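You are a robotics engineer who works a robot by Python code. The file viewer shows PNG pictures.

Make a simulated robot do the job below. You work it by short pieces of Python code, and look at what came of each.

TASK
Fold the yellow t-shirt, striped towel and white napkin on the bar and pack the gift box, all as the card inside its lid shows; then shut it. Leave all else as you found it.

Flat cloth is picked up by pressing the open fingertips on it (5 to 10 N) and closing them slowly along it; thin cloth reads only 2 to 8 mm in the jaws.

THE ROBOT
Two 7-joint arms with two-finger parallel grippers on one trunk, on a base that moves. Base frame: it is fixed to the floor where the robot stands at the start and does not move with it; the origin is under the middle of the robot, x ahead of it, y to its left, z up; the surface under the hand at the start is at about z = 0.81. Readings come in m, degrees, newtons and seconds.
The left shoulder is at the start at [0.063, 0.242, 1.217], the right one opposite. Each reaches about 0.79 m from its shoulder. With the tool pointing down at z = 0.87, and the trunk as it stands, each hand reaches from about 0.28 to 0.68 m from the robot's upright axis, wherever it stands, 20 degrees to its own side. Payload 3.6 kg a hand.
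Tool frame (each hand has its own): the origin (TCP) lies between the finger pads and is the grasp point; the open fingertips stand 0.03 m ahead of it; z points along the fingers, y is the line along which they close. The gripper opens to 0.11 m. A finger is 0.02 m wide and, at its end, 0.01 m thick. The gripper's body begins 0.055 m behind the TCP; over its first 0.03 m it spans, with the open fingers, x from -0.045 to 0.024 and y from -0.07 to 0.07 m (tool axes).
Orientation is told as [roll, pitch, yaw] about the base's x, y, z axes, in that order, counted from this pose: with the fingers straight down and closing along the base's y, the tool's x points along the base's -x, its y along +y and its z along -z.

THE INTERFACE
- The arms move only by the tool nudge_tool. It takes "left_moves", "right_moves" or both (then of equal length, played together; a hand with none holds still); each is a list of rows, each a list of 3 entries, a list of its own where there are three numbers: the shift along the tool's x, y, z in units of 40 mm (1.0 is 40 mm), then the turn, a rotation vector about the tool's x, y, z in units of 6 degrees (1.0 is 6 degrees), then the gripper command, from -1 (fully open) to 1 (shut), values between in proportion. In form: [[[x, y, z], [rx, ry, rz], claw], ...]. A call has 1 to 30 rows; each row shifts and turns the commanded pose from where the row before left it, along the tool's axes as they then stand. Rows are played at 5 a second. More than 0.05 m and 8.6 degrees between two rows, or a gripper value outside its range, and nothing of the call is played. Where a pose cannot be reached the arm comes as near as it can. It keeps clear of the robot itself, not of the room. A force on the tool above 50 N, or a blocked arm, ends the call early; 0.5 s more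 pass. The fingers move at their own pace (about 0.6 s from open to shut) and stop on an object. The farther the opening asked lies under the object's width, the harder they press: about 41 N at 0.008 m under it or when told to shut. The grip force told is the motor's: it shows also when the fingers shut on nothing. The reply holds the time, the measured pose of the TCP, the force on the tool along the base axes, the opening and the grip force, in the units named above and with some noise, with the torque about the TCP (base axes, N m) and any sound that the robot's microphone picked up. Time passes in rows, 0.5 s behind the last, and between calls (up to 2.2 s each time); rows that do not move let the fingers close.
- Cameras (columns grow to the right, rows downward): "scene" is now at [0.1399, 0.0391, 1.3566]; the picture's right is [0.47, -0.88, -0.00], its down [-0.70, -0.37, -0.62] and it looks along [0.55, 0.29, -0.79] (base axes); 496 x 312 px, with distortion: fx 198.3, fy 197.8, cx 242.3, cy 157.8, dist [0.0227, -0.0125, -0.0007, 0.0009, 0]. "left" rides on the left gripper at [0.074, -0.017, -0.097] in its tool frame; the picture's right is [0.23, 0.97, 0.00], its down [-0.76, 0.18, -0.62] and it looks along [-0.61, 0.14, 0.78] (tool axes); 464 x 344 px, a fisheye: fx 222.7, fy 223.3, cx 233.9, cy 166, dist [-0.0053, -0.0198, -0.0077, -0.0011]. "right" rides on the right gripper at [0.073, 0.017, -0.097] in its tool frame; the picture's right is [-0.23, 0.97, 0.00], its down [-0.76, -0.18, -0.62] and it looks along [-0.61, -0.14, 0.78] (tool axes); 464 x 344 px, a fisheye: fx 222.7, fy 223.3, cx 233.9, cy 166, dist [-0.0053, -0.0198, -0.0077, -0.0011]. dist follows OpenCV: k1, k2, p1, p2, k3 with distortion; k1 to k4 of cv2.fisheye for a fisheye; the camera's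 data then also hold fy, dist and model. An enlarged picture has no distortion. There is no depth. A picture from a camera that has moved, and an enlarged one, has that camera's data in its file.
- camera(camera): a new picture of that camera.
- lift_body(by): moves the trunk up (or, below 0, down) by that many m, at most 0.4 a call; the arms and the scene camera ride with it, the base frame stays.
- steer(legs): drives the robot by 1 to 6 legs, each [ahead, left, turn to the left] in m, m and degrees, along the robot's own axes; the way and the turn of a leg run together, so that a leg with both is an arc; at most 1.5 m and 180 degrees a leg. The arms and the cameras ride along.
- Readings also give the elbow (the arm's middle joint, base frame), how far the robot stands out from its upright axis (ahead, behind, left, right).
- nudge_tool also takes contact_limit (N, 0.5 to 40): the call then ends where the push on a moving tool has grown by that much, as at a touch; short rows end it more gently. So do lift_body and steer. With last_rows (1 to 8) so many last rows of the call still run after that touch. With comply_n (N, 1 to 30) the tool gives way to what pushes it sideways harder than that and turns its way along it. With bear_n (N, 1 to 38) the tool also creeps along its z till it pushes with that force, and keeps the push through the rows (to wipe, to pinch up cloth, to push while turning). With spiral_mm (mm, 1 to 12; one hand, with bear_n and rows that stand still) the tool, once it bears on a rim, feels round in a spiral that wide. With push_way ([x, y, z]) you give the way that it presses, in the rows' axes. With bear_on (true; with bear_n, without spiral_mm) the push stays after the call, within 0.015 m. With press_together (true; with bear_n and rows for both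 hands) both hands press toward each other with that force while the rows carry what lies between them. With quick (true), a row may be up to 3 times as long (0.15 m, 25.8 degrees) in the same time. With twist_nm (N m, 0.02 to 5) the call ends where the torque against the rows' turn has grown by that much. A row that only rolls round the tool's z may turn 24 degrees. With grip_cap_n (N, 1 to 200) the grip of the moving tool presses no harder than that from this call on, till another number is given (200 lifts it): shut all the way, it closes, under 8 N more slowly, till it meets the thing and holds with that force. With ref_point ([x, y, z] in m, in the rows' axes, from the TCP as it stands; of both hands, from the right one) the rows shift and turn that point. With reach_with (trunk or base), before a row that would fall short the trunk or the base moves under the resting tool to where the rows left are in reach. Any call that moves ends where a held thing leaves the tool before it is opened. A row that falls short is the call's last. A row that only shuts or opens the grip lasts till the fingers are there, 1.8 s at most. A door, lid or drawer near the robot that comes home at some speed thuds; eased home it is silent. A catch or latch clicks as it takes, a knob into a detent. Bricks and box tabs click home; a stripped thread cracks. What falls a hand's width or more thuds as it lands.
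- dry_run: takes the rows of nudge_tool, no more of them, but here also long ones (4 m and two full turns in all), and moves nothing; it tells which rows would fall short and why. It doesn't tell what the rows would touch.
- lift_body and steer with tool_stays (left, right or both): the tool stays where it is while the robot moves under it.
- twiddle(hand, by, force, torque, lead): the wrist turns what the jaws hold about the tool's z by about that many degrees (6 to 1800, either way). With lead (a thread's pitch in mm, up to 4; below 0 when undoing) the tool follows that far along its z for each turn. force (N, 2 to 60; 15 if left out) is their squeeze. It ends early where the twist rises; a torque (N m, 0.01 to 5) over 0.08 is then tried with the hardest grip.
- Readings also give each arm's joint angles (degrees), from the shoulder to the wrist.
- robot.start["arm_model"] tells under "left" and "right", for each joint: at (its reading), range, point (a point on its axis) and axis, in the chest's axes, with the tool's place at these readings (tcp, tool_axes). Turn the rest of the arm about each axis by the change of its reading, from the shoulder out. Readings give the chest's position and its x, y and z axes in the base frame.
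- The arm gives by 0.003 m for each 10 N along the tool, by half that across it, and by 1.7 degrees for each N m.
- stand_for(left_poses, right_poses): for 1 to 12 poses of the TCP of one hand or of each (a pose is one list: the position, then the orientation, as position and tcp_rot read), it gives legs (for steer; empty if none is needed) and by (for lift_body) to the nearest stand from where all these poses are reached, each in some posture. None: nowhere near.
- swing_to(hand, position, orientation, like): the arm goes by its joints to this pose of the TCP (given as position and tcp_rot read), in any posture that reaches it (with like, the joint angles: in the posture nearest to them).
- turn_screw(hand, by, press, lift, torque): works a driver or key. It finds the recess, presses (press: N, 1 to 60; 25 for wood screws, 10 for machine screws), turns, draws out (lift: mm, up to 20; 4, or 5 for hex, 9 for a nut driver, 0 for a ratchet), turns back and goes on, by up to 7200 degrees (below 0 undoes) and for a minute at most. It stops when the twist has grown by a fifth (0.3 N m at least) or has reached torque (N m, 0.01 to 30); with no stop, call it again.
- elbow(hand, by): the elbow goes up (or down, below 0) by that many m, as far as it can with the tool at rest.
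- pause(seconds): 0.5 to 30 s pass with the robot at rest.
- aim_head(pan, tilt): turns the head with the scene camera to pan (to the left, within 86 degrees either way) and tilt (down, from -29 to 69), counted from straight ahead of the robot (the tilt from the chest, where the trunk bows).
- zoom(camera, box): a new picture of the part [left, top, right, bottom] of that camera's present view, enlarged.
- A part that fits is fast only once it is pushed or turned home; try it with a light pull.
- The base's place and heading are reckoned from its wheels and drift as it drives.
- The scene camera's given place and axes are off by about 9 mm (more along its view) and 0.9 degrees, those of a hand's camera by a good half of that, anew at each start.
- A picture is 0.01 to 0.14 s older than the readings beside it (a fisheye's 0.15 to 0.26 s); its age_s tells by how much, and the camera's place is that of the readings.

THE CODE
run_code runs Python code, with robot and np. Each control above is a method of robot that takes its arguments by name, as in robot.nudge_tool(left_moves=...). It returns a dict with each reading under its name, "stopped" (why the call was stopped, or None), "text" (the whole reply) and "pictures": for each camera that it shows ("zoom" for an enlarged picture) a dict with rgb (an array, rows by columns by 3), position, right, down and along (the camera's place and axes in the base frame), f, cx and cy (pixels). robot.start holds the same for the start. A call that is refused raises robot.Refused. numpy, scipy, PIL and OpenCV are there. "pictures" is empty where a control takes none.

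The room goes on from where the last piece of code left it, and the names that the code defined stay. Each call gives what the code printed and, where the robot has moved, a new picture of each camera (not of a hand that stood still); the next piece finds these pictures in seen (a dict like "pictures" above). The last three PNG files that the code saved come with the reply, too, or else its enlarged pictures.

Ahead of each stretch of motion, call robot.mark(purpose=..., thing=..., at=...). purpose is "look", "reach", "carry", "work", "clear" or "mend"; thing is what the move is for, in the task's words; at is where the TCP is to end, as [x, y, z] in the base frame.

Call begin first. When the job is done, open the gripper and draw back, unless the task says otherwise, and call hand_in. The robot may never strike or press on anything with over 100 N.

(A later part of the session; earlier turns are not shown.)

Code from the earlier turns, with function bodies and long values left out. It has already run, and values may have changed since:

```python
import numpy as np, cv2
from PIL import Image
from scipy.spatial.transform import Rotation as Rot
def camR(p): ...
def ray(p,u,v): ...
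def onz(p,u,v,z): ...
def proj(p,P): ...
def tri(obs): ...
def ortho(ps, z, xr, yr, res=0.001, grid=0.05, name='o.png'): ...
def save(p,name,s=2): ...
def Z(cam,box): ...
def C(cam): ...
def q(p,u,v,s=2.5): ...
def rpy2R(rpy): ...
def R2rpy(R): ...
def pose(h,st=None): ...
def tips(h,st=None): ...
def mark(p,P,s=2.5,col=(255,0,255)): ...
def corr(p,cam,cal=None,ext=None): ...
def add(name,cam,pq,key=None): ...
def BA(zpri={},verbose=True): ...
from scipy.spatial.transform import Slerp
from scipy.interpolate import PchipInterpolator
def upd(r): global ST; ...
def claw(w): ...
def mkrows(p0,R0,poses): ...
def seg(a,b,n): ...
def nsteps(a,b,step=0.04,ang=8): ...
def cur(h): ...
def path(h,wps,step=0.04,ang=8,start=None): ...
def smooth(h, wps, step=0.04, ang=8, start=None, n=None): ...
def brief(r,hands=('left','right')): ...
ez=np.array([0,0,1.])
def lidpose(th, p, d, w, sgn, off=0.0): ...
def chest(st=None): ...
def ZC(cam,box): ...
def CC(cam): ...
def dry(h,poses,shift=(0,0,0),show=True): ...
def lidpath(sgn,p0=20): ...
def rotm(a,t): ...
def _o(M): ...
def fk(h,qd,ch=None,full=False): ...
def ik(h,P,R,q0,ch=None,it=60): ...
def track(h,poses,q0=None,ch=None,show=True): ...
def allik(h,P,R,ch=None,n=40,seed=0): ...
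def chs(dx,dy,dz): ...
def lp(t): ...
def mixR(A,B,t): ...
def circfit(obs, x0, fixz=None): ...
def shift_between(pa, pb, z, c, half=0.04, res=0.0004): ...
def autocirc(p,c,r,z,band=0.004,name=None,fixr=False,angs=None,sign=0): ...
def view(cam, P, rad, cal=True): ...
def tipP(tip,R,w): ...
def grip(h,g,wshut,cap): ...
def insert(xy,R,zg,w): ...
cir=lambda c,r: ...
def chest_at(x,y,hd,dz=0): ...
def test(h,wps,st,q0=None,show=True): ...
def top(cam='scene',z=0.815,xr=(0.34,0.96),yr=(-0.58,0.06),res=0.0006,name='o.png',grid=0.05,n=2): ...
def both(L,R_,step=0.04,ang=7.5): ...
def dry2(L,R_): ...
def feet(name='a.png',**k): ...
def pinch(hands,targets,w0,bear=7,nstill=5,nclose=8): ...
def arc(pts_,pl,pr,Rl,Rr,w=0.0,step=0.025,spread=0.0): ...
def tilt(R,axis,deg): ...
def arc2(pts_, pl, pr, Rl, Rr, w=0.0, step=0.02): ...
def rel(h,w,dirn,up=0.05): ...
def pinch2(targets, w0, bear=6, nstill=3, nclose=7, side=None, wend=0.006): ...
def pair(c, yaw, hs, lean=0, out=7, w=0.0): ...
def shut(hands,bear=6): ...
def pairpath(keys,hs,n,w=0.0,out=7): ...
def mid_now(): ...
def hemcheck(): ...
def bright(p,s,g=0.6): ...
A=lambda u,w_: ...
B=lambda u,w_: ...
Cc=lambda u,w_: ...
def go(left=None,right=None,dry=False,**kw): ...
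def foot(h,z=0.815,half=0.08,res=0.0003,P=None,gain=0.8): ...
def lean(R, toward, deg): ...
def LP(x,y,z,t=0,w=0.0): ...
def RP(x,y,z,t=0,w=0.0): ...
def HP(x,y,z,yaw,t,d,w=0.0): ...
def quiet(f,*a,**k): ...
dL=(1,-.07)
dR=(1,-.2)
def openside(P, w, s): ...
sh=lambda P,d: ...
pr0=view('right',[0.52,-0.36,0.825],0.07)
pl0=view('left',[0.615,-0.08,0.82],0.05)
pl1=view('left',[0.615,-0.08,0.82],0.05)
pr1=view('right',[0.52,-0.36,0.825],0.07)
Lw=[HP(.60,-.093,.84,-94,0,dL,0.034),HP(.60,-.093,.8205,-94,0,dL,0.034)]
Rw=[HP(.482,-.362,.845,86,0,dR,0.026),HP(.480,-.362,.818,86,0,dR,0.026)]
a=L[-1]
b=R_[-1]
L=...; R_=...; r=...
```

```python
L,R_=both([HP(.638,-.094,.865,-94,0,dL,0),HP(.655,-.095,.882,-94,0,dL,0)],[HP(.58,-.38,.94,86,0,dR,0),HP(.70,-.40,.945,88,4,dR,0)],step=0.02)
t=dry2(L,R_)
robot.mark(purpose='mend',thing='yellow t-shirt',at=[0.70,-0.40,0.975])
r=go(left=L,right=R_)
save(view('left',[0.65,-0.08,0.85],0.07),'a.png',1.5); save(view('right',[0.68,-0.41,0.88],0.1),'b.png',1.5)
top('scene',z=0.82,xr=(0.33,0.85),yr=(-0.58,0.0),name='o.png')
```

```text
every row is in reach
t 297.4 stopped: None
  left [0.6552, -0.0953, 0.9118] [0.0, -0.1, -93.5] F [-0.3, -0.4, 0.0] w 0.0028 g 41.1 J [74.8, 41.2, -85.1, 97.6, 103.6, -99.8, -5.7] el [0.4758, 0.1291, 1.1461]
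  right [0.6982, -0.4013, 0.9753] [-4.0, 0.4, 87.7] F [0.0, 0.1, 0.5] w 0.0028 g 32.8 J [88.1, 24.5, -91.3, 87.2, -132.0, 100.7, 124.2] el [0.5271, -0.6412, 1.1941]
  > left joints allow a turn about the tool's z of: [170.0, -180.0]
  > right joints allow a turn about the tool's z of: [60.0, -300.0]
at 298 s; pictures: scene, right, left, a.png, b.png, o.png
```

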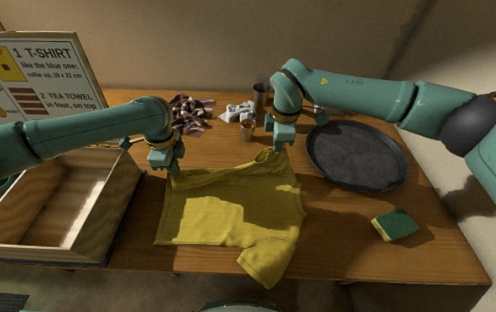

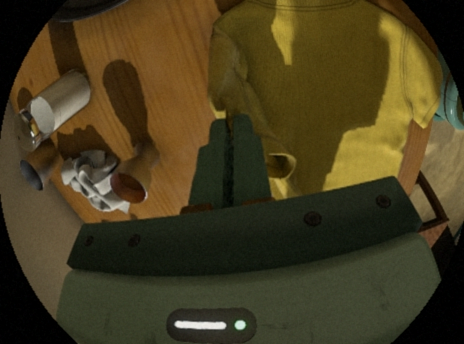

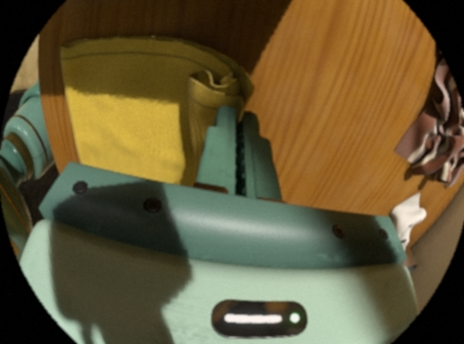

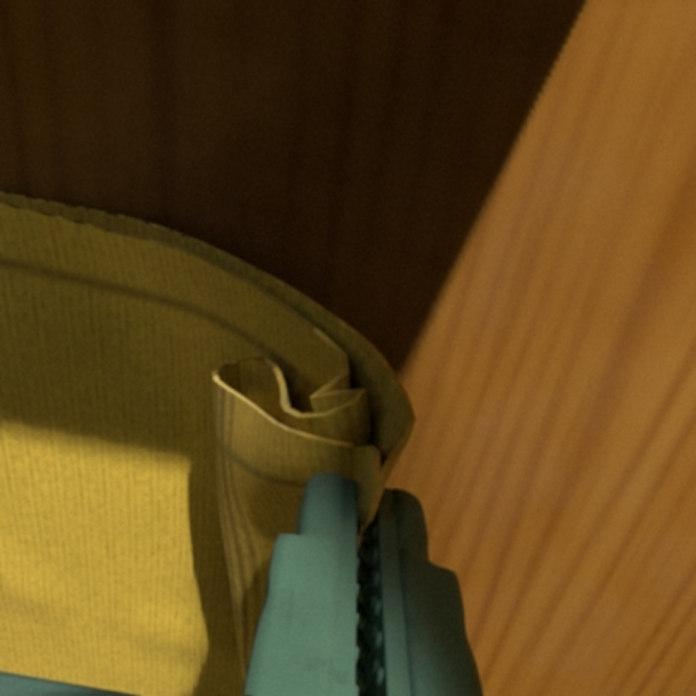

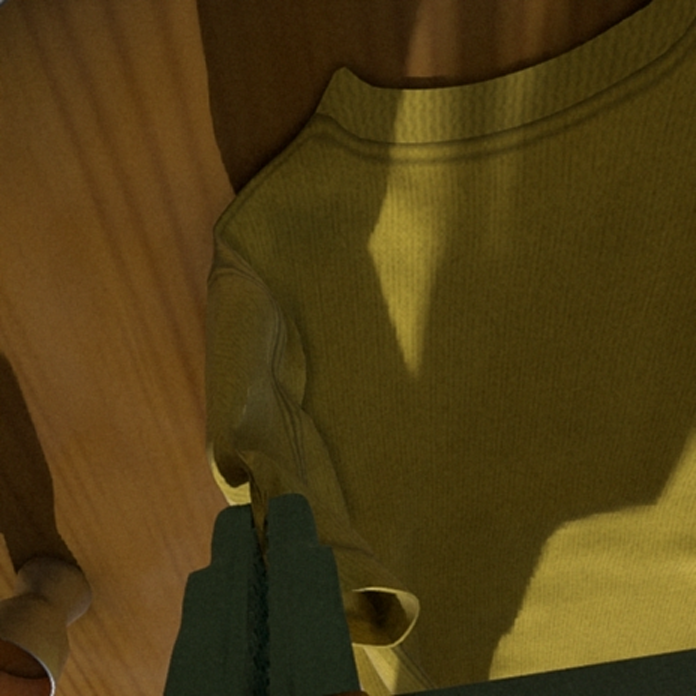

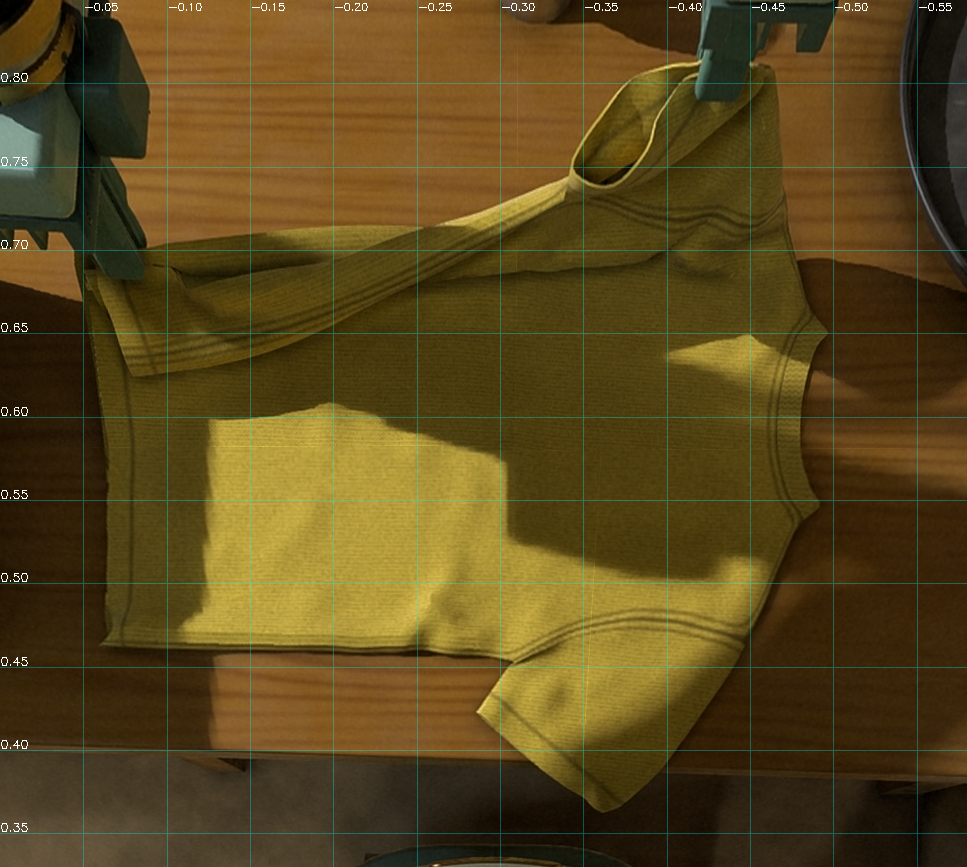

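```python
Lw=[HP(.678,-.091,.853,-93,0,dL,0),HP(.690,-.089,.832,-93,0,dL,0),HP(.688,-.088,.824,-93,0,dL,0)]
Rw=[HP(.637,-.382,.917,88,10,dR,0),HP(.592,-.37,.868,88,14,dR,0),HP(.574,-.366,.828,88,14,dR,0)]
L=smooth('left',Lw,n=11); R_=smooth('right',Rw,n=11); t=dry2(L,R_)
if 'every' in t:
    robot.mark(purpose='mend',thing='yellow t-shirt',at=[0.57,-0.366,0.857])
    r=go(left=L,right=R_)
    save(view('left',[0.68,-0.08,0.82],0.06),'a.png',1.3)
    top('right',z=0.825,xr=(0.50,0.78),yr=(-0.56,-0.30),res=0.0004,name='b.png',grid=0.02)
    top('scene',z=0.82,xr=(0.33,0.85),yr=(-0.58,0.0),name='o.png')
```

```text
every row is in reach
t 301.1 stopped: None
  left [0.6881, -0.088, 0.8545] [-0.1, 0.0, -93.1] F [0.0, 0.0, 0.1] w 0.0028 g 40.7 J [69.2, 35.4, -83.8, 82.3, 97.3, -93.0, -17.0] el [0.4818, 0.103, 1.116]
  right [0.5665, -0.3637, 0.857] [-14.0, 2.5, 87.6] F [-0.3, -0.2, 0.7] w 0.0028 g 32.6 J [74.2, 22.8, -103.9, 110.4, -160.9, 97.6, 157.9] el [0.509, -0.6329, 1.1179]
  > left joints allow a turn about the tool's z of: [150.0, -190.0]
  > right joints allow a turn about the tool's z of: [10.0, -360.0]
at 301 s; pictures: scene, right, left, a.png, b.png, o.png
```

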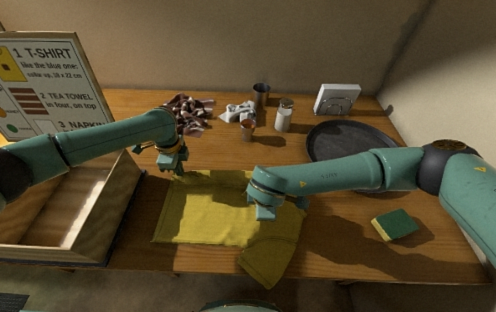

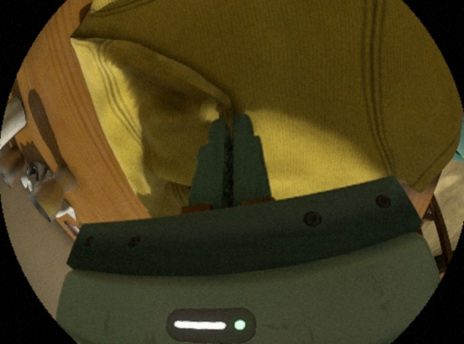

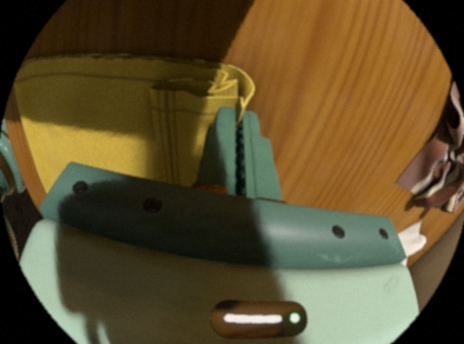

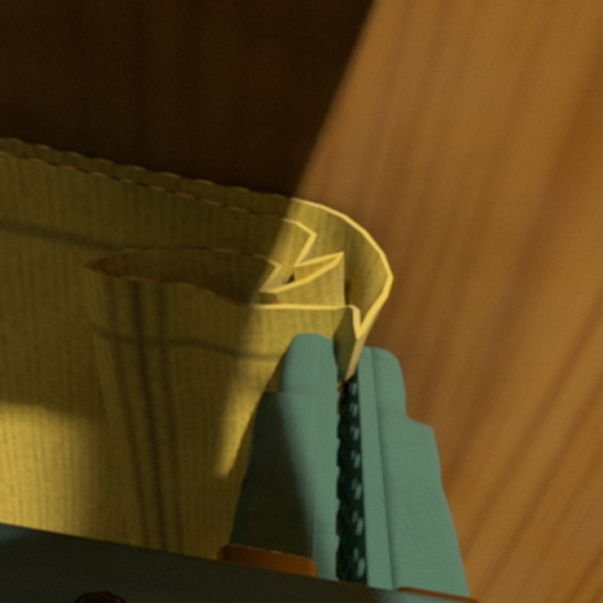

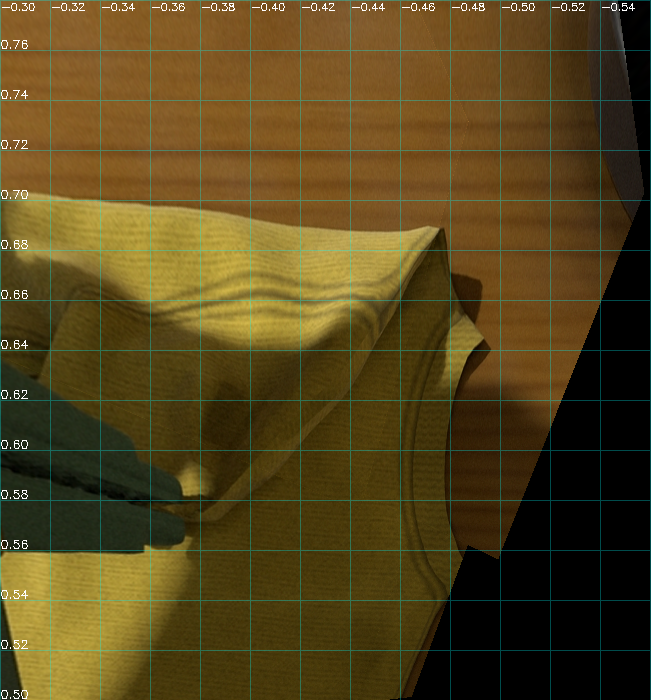

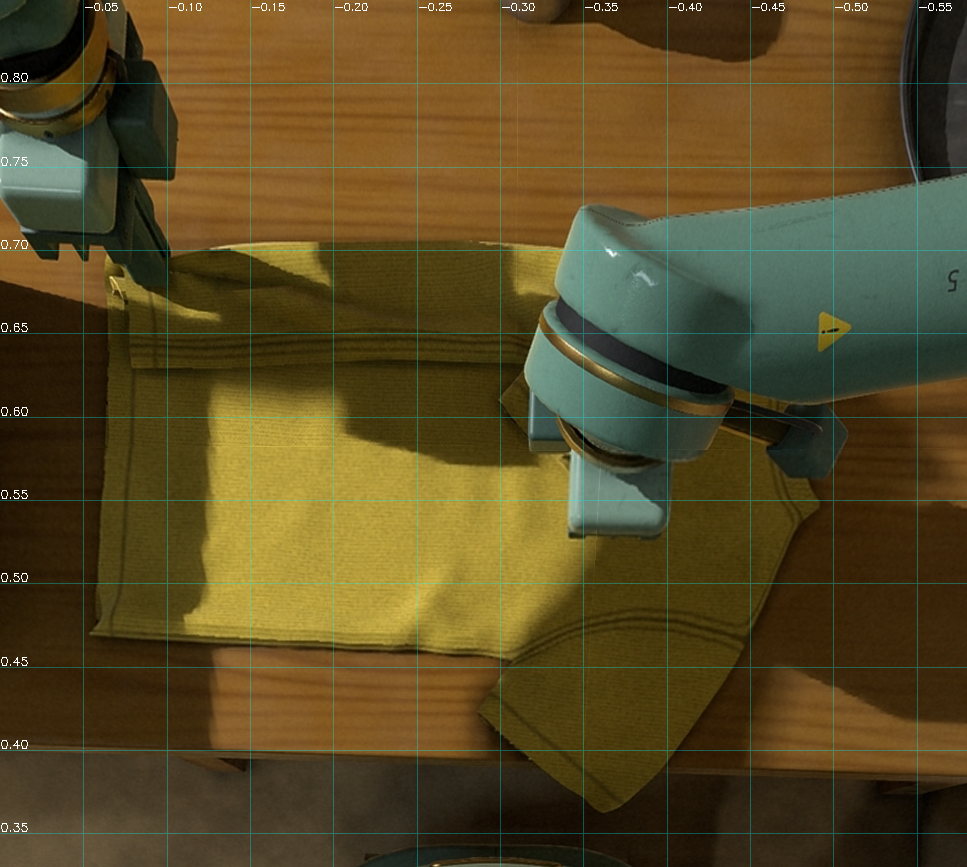

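```python
a=cur('left'); b=cur('right'); a2=(a[0],a[1],0.018); b2=(b[0],b[1],0.016)
RLb=lean(lean(rpy2R([0,0,-93]),(0.05,1),8),dL,6)
Lw=[sh(a2,[0.003,0,0.022]),sh(a2,[-0.03,0,0.055]),HP(.57,-.082,.88,-93,3,dL,0.028),tipP([.482,-.078,.868],RLb,0.032)]
Rw=[sh(b2,[-0.012,0.002,0.018]),sh(b2,[-0.04,0.005,0.045]),HP(.48,-.355,.875,86,3,dR,0.026),HP(.422,-.345,.868,84,0,dR,0.03)]
L=[a2,a2]+smooth('left',Lw,start=a2,n=10); R_=[b2,b2]+smooth('right',Rw,start=b2,n=10); t=dry2(L,R_)
if 'every' in t:
    robot.mark(purpose='reach',thing='yellow t-shirt',at=[0.482,-0.078,0.9])
    r=go(left=L,right=R_)
    top('scene',z=0.82,xr=(0.33,0.85),yr=(-0.58,0.0),name='o.png'); feet('a.png')
    top('right',z=0.82,xr=(0.36,0.74),yr=(-0.54,-0.26),res=0.0005,name='c.png',grid=0.02)
```

```text
every row is in reach
t 304.5 stopped: None
  left [0.4786, -0.0818, 0.8974] [6.3, 8.0, -92.3] F [-0.3, -0.3, 0.2] w 0.0325 g 0.0 J [68.1, 52.7, -97.3, 137.8, 85.7, -110.9, 32.1] el [0.425, 0.177, 1.1339]
  right [0.4221, -0.3462, 0.8981] [0.1, -0.3, 84.0] F [0.3, 0.1, 0.3] w 0.0297 g 0.1 J [70.4, 21.3, -101.4, 130.6, -157.0, 109.8, 171.8] el [0.5027, -0.6249, 1.101]
  > left joints allow a turn about the tool's z of: [200.0, -140.0]
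  > right joints allow a turn about the tool's z of: [0.0, -240.0]
at 305 s; pictures: scene, right, left, o.png, a.png, c.png
```

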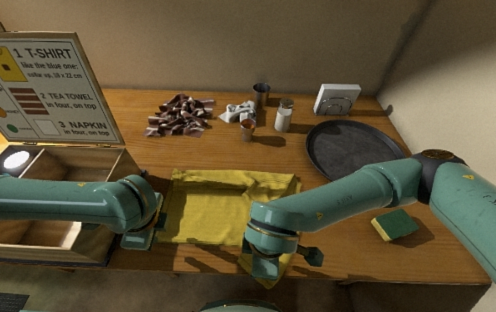

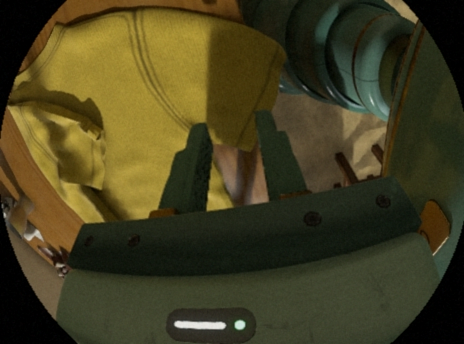

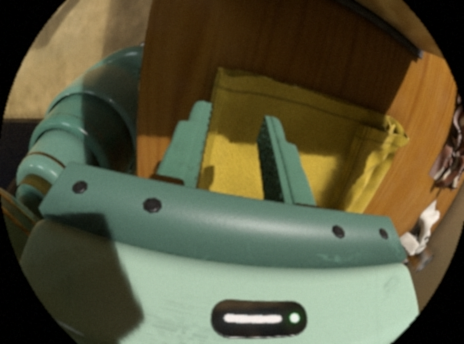

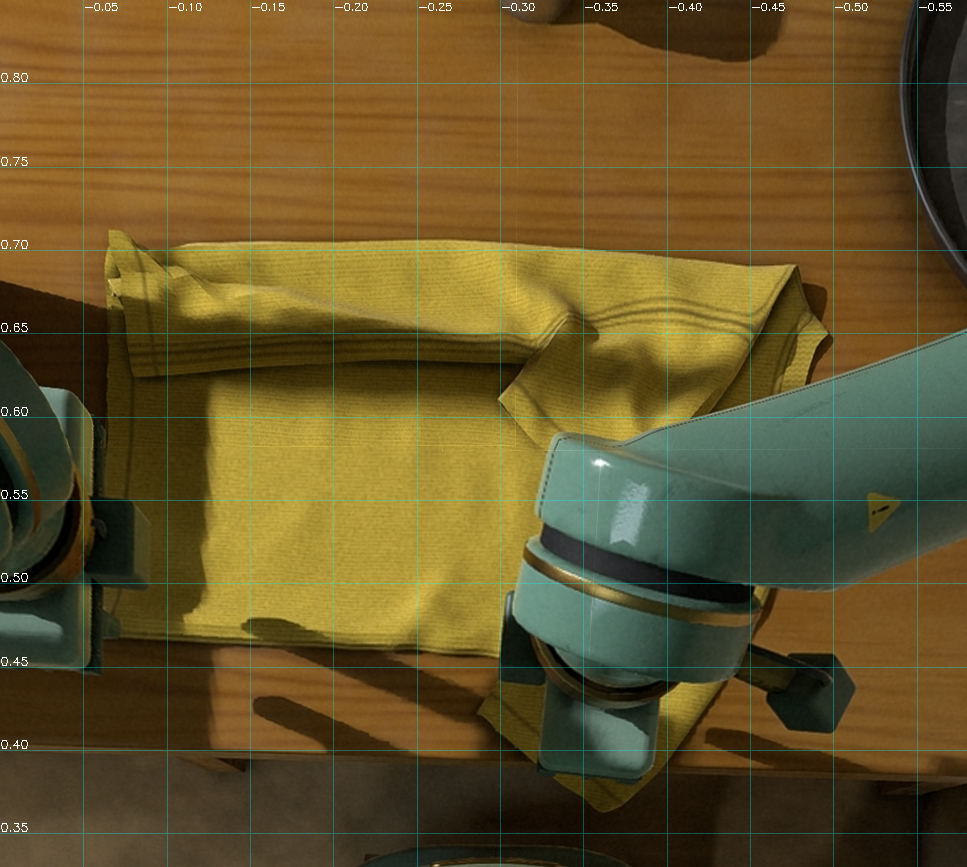

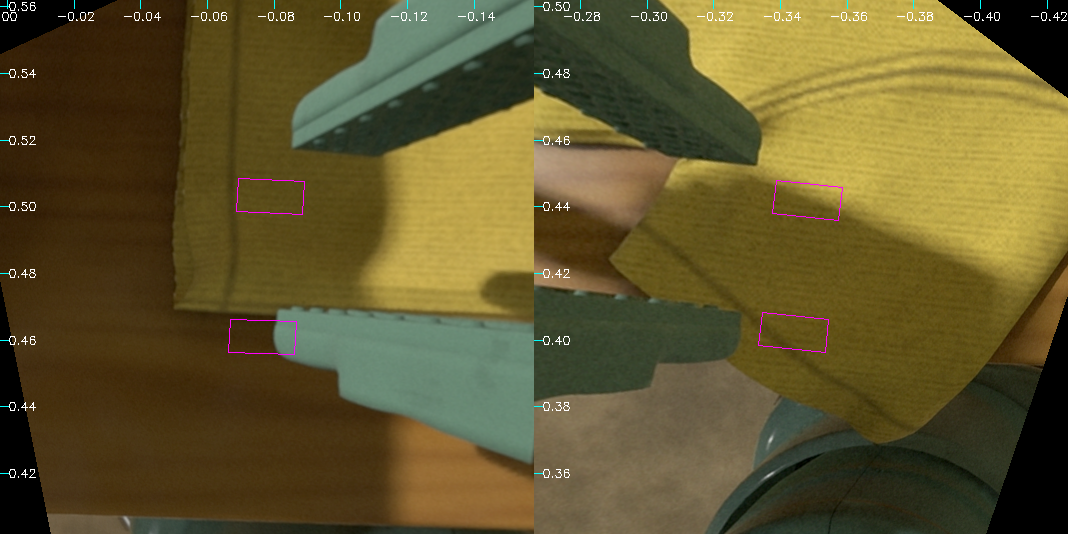

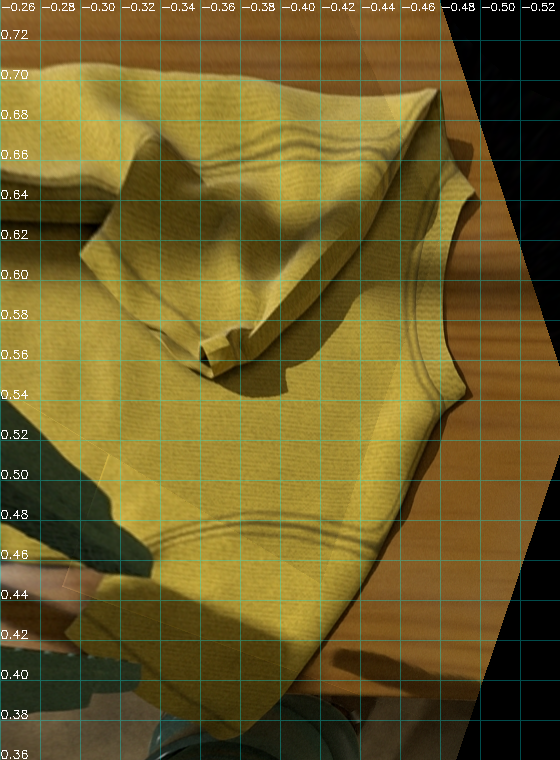

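```python
cd=np.array([0.81,-0.586]) # inward along the near sleeve
yawB=np.degrees(np.arctan2(cd[1],cd[0]))-90   # tool +y = inward
RRb=lean(rpy2R([0,0,yawB]),cd,6)
cuff=np.array([0.424,-0.289])+0.036*np.array([-0.56,-0.83])
gB=cuff+cd*0.013; print(yawB,gB)
Rw=[tipP([.42,-.335,.866],rpy2R([0,0,157]),0.032),tipP([*gB,.858],RRb,0.032)]
R1=smooth('right',Rw,0.03,8); print(len(R1))
dBr=(-0.87,-0.5); dBl=(-1,0.05)
def foldB(zs=0):
    Lw=[tipP([.49,-.078,.835],RLb,0),HP(.512,-.079,.85,-93,-10,dL),HP(.540,-.08,.843,-93,-25,dL),HP(.556,-.081,.826,-93,-38,dL)]
    Rw=[tipP([.44,-.328,.865],RRb,0),HP(.50,-.33,.895,-105,8,dBr),HP(.56,-.335,.88,-85,22,dBr),HP(.60,-.34,.835,-68,35,dBr)]
    return Lw,Rw
Lw,Rw=foldB()
pl_=tipP([.482,-.078,.812],RLb,0); pr_=tipP([*gB,.812],RRb,0)
Rall=R1[::2]+seg(R1[-1],pr_,2)+smooth('right',Rw,0.03,8,start=pr_); print(len(Rall)); dry('right',Rall[:30])
dry('left',seg(cur('left'),pl_,2)+smooth('left',Lw,0.03,8,start=pl_))
```

```text
-125.88411316714397 [ 0.4144 -0.3265]
20
24
right hand would fall short: row 7, 8, 9, 10, 11, 12, 13 (row 7: the arm would meet the robot's body; short by 0.001 m and 5.0 degrees; another posture of the arm reaches the last pose; with reach_with the robot looks for a place from which the rows are in reach)
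every row is in reach
at 305 s; pictures: scene
```

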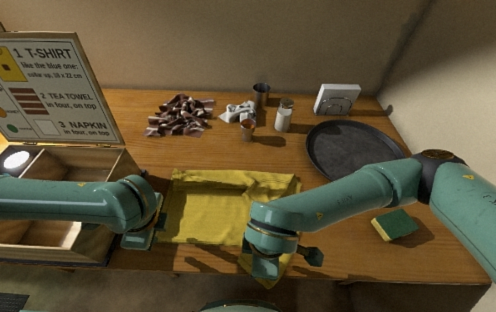

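```python
for yw,ln,tl in [(-126,3,0),(-126,0,0),(-120,3,0),(-126,5,8),(-126,5,-8),(-115,5,0)]:
    c_=np.array([np.cos(np.radians(yw+90)),np.sin(np.radians(yw+90))]); e_=np.array([-c_[1],c_[0]])
    Rt=lean(lean(rpy2R([0,0,yw]),e_,tl),c_,ln)
    R1=smooth('right',[tipP([.425,-.335,.866],rpy2R([0,0,157]),0.032),tipP([*gB,.858],Rt,0.032)],0.03,8); pr_=tipP([*gB,.812],Rt,0)
    Rw=foldB()[1]; Rw[0]=tipP([.44,-.328,.865],Rt,0)
    Rall=R1[1::2]+seg(R1[-1],pr_,2)+smooth('right',Rw,0.03,8,start=pr_); print(yw,ln,tl,len(Rall),dry('right',Rall[:30],show=False)[:170])
```

```text
-126 3 0 24 right hand would fall short: row 9, 10, 11, 12 (row 9: the arm would meet the robot's body; short by 0.005 m and 18.0 degrees; another posture of the arm reaches the last
-126 0 0 24 every row is in reach
-120 3 0 23 right hand would fall short: row 9, 10, 11, 12, 13 (row 9: the arm would meet the robot's body; short by 0.004 m and 14.0 degrees; another posture of the arm reaches the 
-126 5 8 24 right hand would fall short: row 7, 8, 9, 10, 11, 12, 13, 14 (row 7: the arm would meet the robot's body; short by 0.003 m and 15.0 degrees; another posture of the arm re
-126 5 -8 24 every row is in reach
-115 5 0 24 right hand would fall short: row 8, 9, 10, 11, 12, 13, 14 (row 8: the arm would meet the robot's body; short by 0.001 m and 5.0 degrees; another posture of the arm reache
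at 305 s; pictures: scene
```

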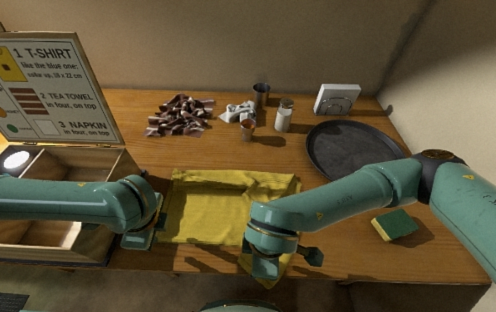

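```python
e_=np.array([-cd[1],cd[0]]); RRb=lean(lean(rpy2R([0,0,-126]),e_,-8),cd,5)
R1=smooth('right',[tipP([.425,-.335,.866],rpy2R([0,0,157]),0.032),tipP([*gB,.85],RRb,0.032)],0.03,8)
L1=smooth('left',[tipP([.483,-.076,.85],RLb,0.032)],n=len(R1))
robot.mark(purpose='reach',thing='yellow t-shirt',at=[*gB,0.845])
r=go(left=L1,right=R1); feet('a.png')
```

```text
t 309.0 stopped: None
  left [0.4806, -0.079, 0.8797] [6.3, 7.9, -92.3] F [-0.3, -0.3, 0.2] w 0.0325 g 0.1 J [67.1, 52.6, -99.2, 135.5, 81.6, -107.4, 29.7] el [0.423, 0.1761, 1.128]
  right [0.4151, -0.3211, 0.8794] [5.1, -8.0, -126.7] F [-0.1, -0.1, 0.8] w 0.0329 g 0.2 J [96.0, -2.5, -125.2, 120.4, -125.6, 79.8, 48.5] el [0.5462, -0.501, 1.218]
  > left joints allow a turn about the tool's z of: [200.0, -140.0]
  > right joints allow a turn about the tool's z of: [150.0, -100.0]
at 309 s; pictures: scene, right, left, a.png
```

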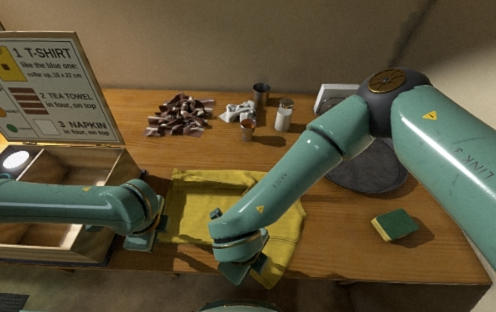

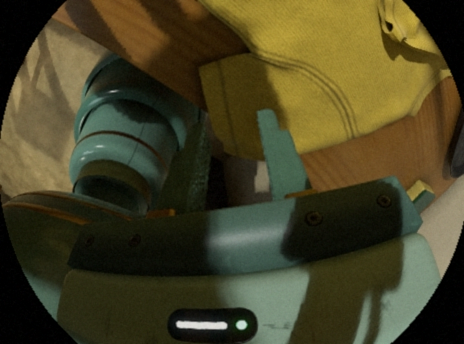

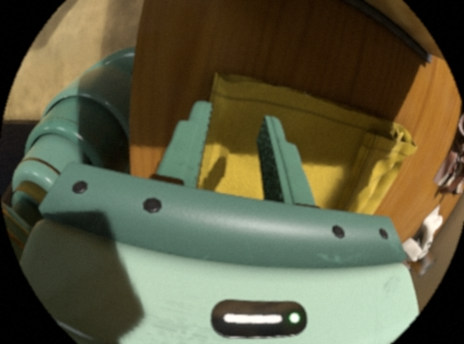

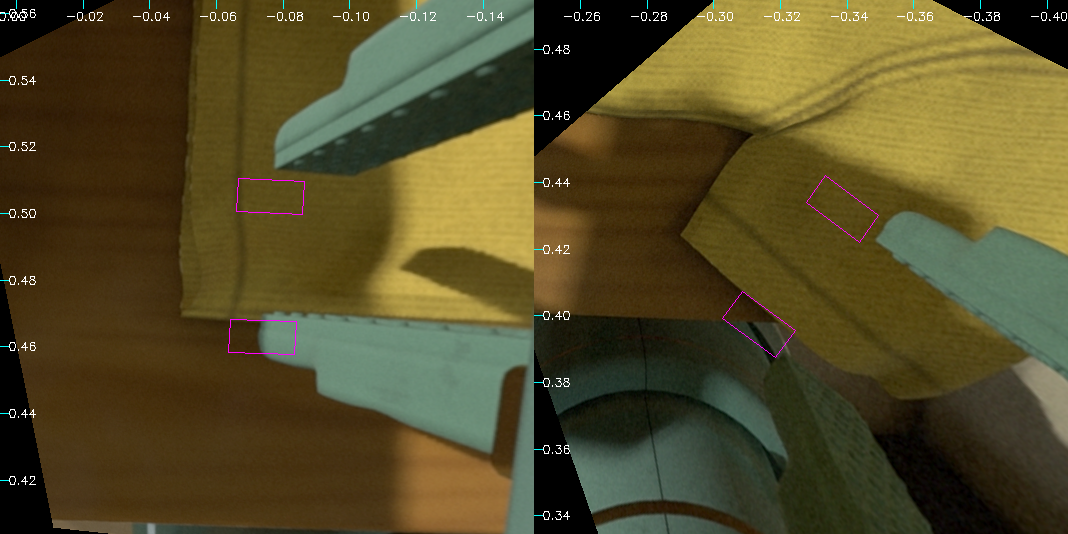

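```python
robot.mark(purpose='reach',thing='yellow t-shirt',at=[*gB,0.842])
gb=gB-cd*0.0008+e_*0.002
L,R_=both([tipP([.4822,-.076,.824],RLb,0.032)],[tipP([*gb,.826],RRb,0.032)],step=0.02); r=go(left=L,right=R_,quiet=True)
r=pinch2(dict(left=tipP([.4822,-.076,.817],RLb,0)[:2],right=tipP([*gb,.819],RRb,0)[:2]),0.032,bear=6,side=dict(left=1,right=1))
print(r['stopped'])
save(view('left',[0.495,-0.07,0.82],0.035),'a.png',1.3); save(view('right',[0.425,-0.325,0.82],0.035),'b.png',1.3)
```

```text
t 317.8 stopped: None
  left [0.4936, -0.0796, 0.8415] [6.3, 7.2, -92.2] F [-0.3, 0.5, 5.8] w 0.0024 g 40.9 J [62.6, 50.9, -99.0, 128.0, 74.7, -100.5, 23.4] el [0.4191, 0.1701, 1.1109]
  right [0.4263, -0.3281, 0.8438] [5.0, -7.7, -126.4] F [-1.3, 0.2, 5.7] w 0.0046 g 5.8 J [92.2, -1.8, -129.2, 115.9, -128.5, 76.5, 47.1] el [0.5439, -0.5058, 1.1961]
  > left joints allow a turn about the tool's z of: [200.0, -150.0]
  > right joints allow a turn about the tool's z of: [150.0, -240.0]
None
at 318 s; pictures: scene, right, left, a.png, b.png
```

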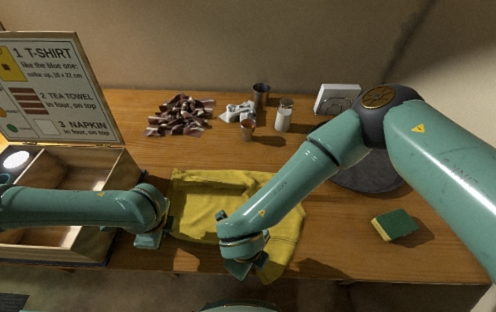

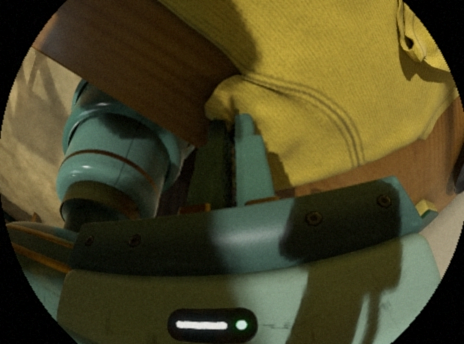

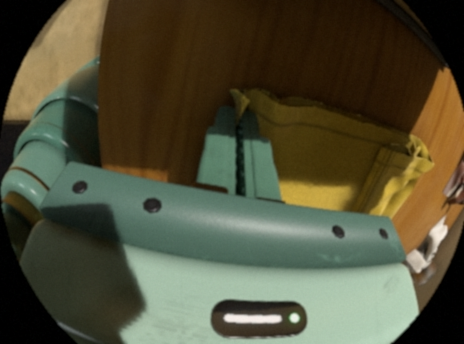

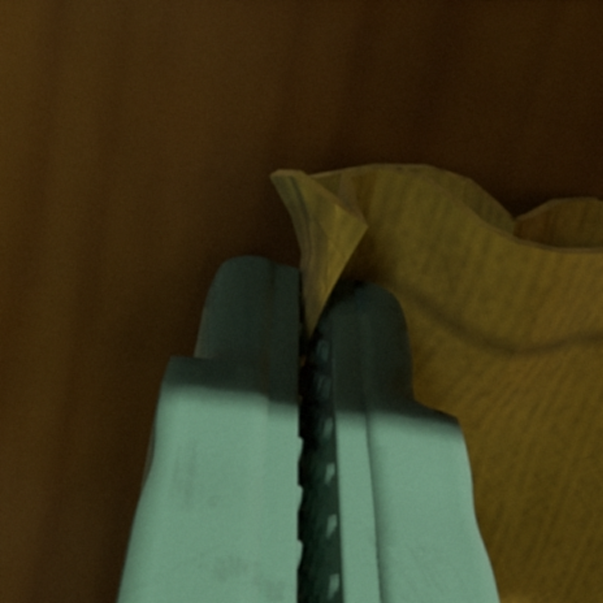

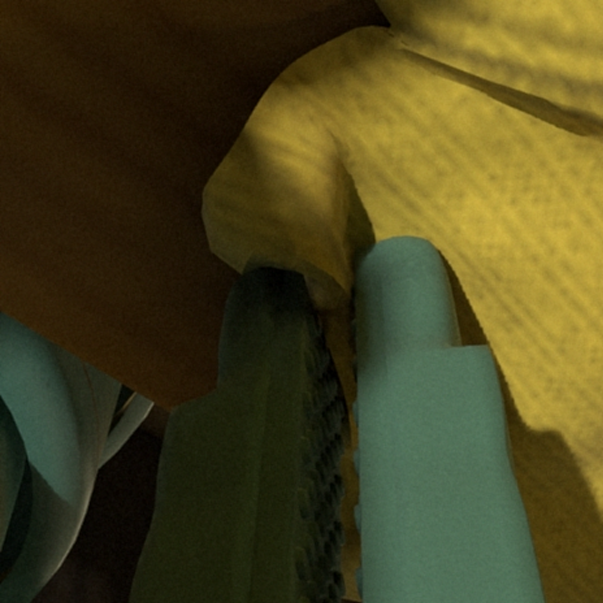

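```python
p0,R0,_=cur('left'); p1,R1_,_=cur('right')
RL2=lambda t: lean(lean(rpy2R([0,0,-93]),(0.05,1),8),dL,t)
Lw=[(p0+ez*0.008,R0,0),tipP([.508,-.077,.838],RL2(0),0),tipP([.526,-.078,.844],RL2(-12),0),tipP([.545,-.079,.839],RL2(-26),0),tipP([.556,-.08,.826],RL2(-38),0)]
Rw=[(p1+ez*0.012,R1_,0),tipP([.452,-.333,.868],RRb,0),HP(.51,-.335,.897,-105,8,dBr),HP(.568,-.338,.882,-85,22,dBr),HP(.603,-.341,.838,-68,35,dBr)]
def sync(Lw,Rw,step=0.02,ang=7.5):
    # both hands pass their waypoints together
    A=[cur('left')]+Lw; B=[cur('right')]+Rw; T=[0]
    for i in range(len(A)-1):
        T.append(T[-1]+max(max(np.linalg.norm(P[i+1][0]-P[i][0])/step,np.degrees(Rot.from_matrix(P[i][1].T@P[i+1][1]).magnitude())/ang,0.5) for P in(A,B)))
    T=np.array(T); n=int(np.ceil(T[-1]*1.05)); ts=np.minimum(np.arange(1,n+1)/n*T[-1],T[-1]); out=[]
    for P in(A,B):
        F=PchipInterpolator(T,np.array([a[0]+a[1][:,2]*0.03 for a in P])); sl=Slerp(T,Rot.from_matrix([a[1] for a in P]))
        out.append([tipP(F(t),sl(t).as_matrix(),float(np.interp(t,T,[a[2] for a in P]))) for t in ts])
    return out
L,R_=sync(Lw,Rw,0.018); L=[cur('left')]+L; R_=[cur('right')]+R_; print(len(L)); t=dry2(L,R_)
if 'every' in t:
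    robot.mark(purpose='work',thing='yellow t-shirt',at=[0.618,-0.333,0.862])
    r=go(left=L,right=R_)
    save(view('left',[0.55,-0.08,0.82],0.06),'a.png',1.3); save(view('right',[0.57,-0.39,0.82],0.12),'b.png',1.5)
    top('scene',z=0.82,xr=(0.40,0.80),yr=(-0.56,0.0),name='o.png')
```

```text
17
every row is in reach
t 322.3 stopped: None
  left [0.5739, -0.0857, 0.846] [-38.5, 7.3, -98.1] F [0.5, 0.8, 0.9] w 0.0024 g 40.4 J [73.6, 27.5, -99.8, 73.8, 138.6, -122.5, -4.6] el [0.5038, 0.064, 1.12]
  right [0.6183, -0.3332, 0.8603] [-34.5, -4.6, -66.7] F [0.7, 0.1, 0.6] w 0.0046 g 5.0 J [85.1, -12.3, -130.4, 39.7, -91.6, 111.3, -102.3] el [0.526, -0.4499, 1.1591]
  > left joints allow a turn about the tool's z of: [190.0, -200.0]
  > right joints allow a turn about the tool's z of: [270.0, -70.0]
at 322 s; pictures: scene, right, left, a.png, b.png, o.png
```

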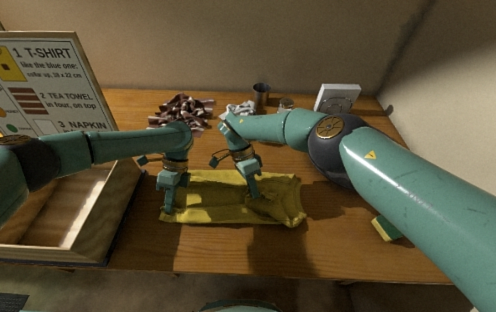

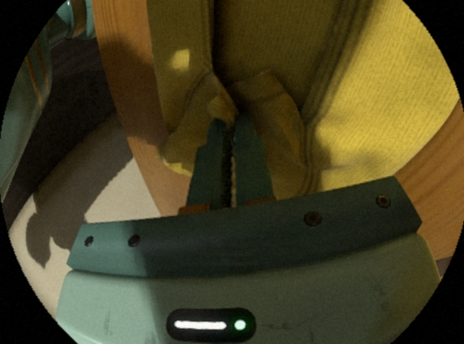

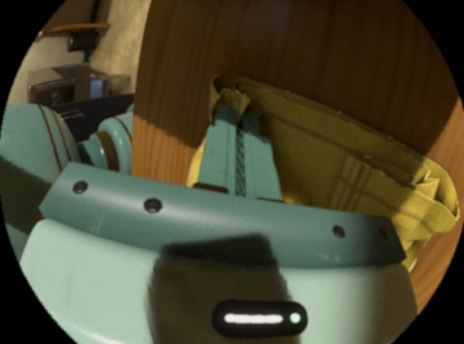

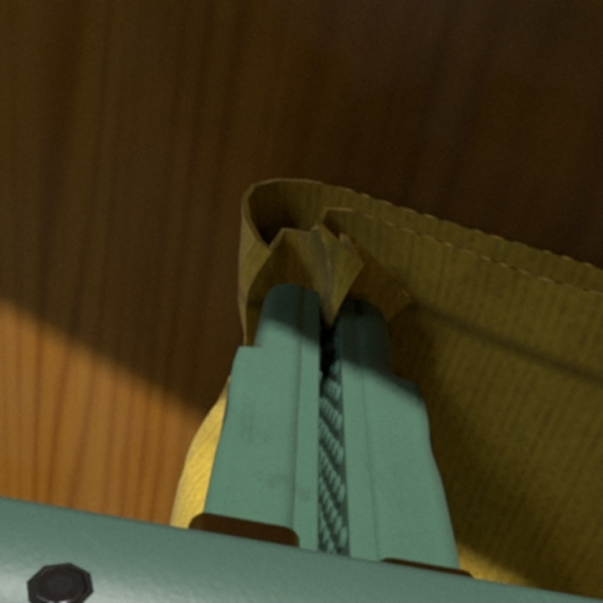

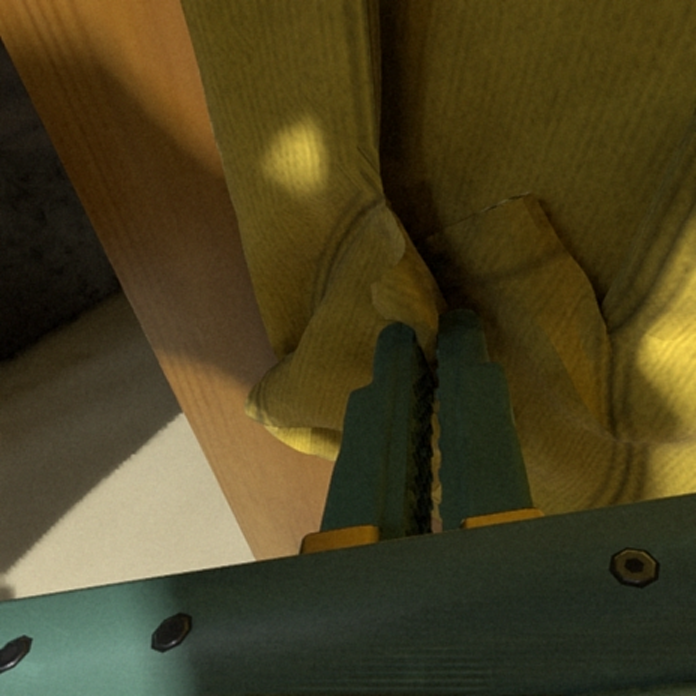

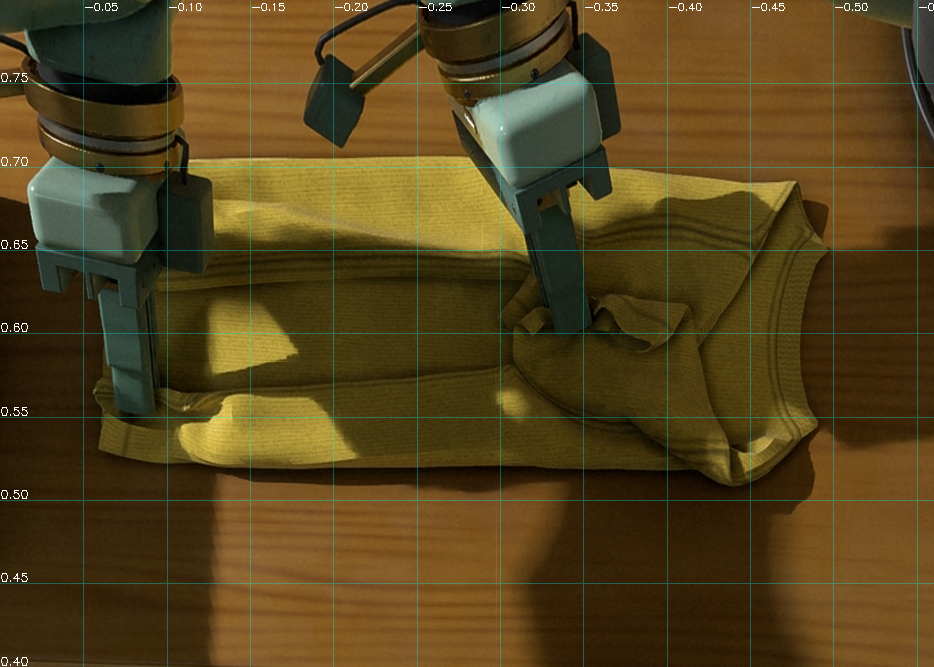

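```python
save(view('scene',[0.58,-0.40,0.83],0.09),'a.png',2.2)
```

```text
at 322 s; pictures: a.png
```

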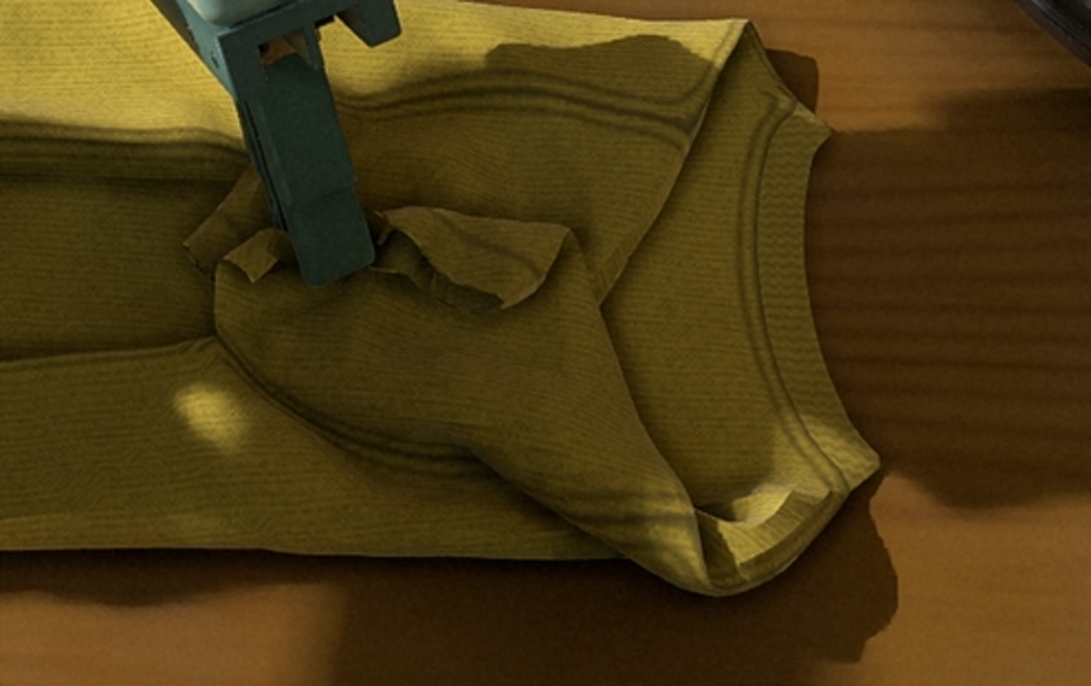

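```python
a=sh(cur('left'),[0.007,0,0.001]); b=sh(cur('right'),[0.008,-0.015,0.002])
a2=openside(a,0.024,1); b2=openside(b,0.03,1)
L=seg(cur('left'),a,2)+[a2,a2,a2]; R_=seg(cur('right'),b,2)+[b2,b2,b2]
za=-a[1][:,2]; zb=-b[1][:,2]
Lw=[sh(a2,za*0.025+ez*0.004),sh(a2,za*0.045+ez*0.025)]; Rw=[sh(b2,zb*0.025+ez*0.004),sh(b2,zb*0.045+ez*0.025)]
L+=smooth('left',Lw,start=a2,n=5); R_+=smooth('right',Rw,start=b2,n=5); t=dry2(L,R_)
if 'every' in t:
    robot.mark(purpose='clear',thing='yellow t-shirt',at=list(np.round(R_[-1][0],3)))
    r=go(left=L,right=R_)
    save(view('scene',[0.58,-0.40,0.83],0.09),'a.png',2.2)
    top('scene',z=0.82,xr=(0.40,0.80),yr=(-0.56,0.0),name='o.png')
```

```text
every row is in reach
t 324.9 stopped: None
  left [0.5994, -0.0928, 0.9138] [-38.5, 7.3, -98.0] F [0.2, 0.8, 0.7] w 0.0245 g 0.1 J [83.2, 27.0, -102.2, 74.9, 150.6, -129.2, 0.3] el [0.5209, 0.062, 1.165]
  right [0.6389, -0.3377, 0.9323] [-34.8, -4.7, -66.6] F [0.8, 0.3, 0.7] w 0.0297 g 0.1 J [92.6, -9.0, -123.8, 44.3, -98.3, 121.7, -106.6] el [0.538, -0.465, 1.2008]
  > left joints allow a turn about the tool's z of: [200.0, -200.0]
  > right joints allow a turn about the tool's z of: [280.0, -60.0]
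at 325 s; pictures: scene, right, left, a.png, o.png
```

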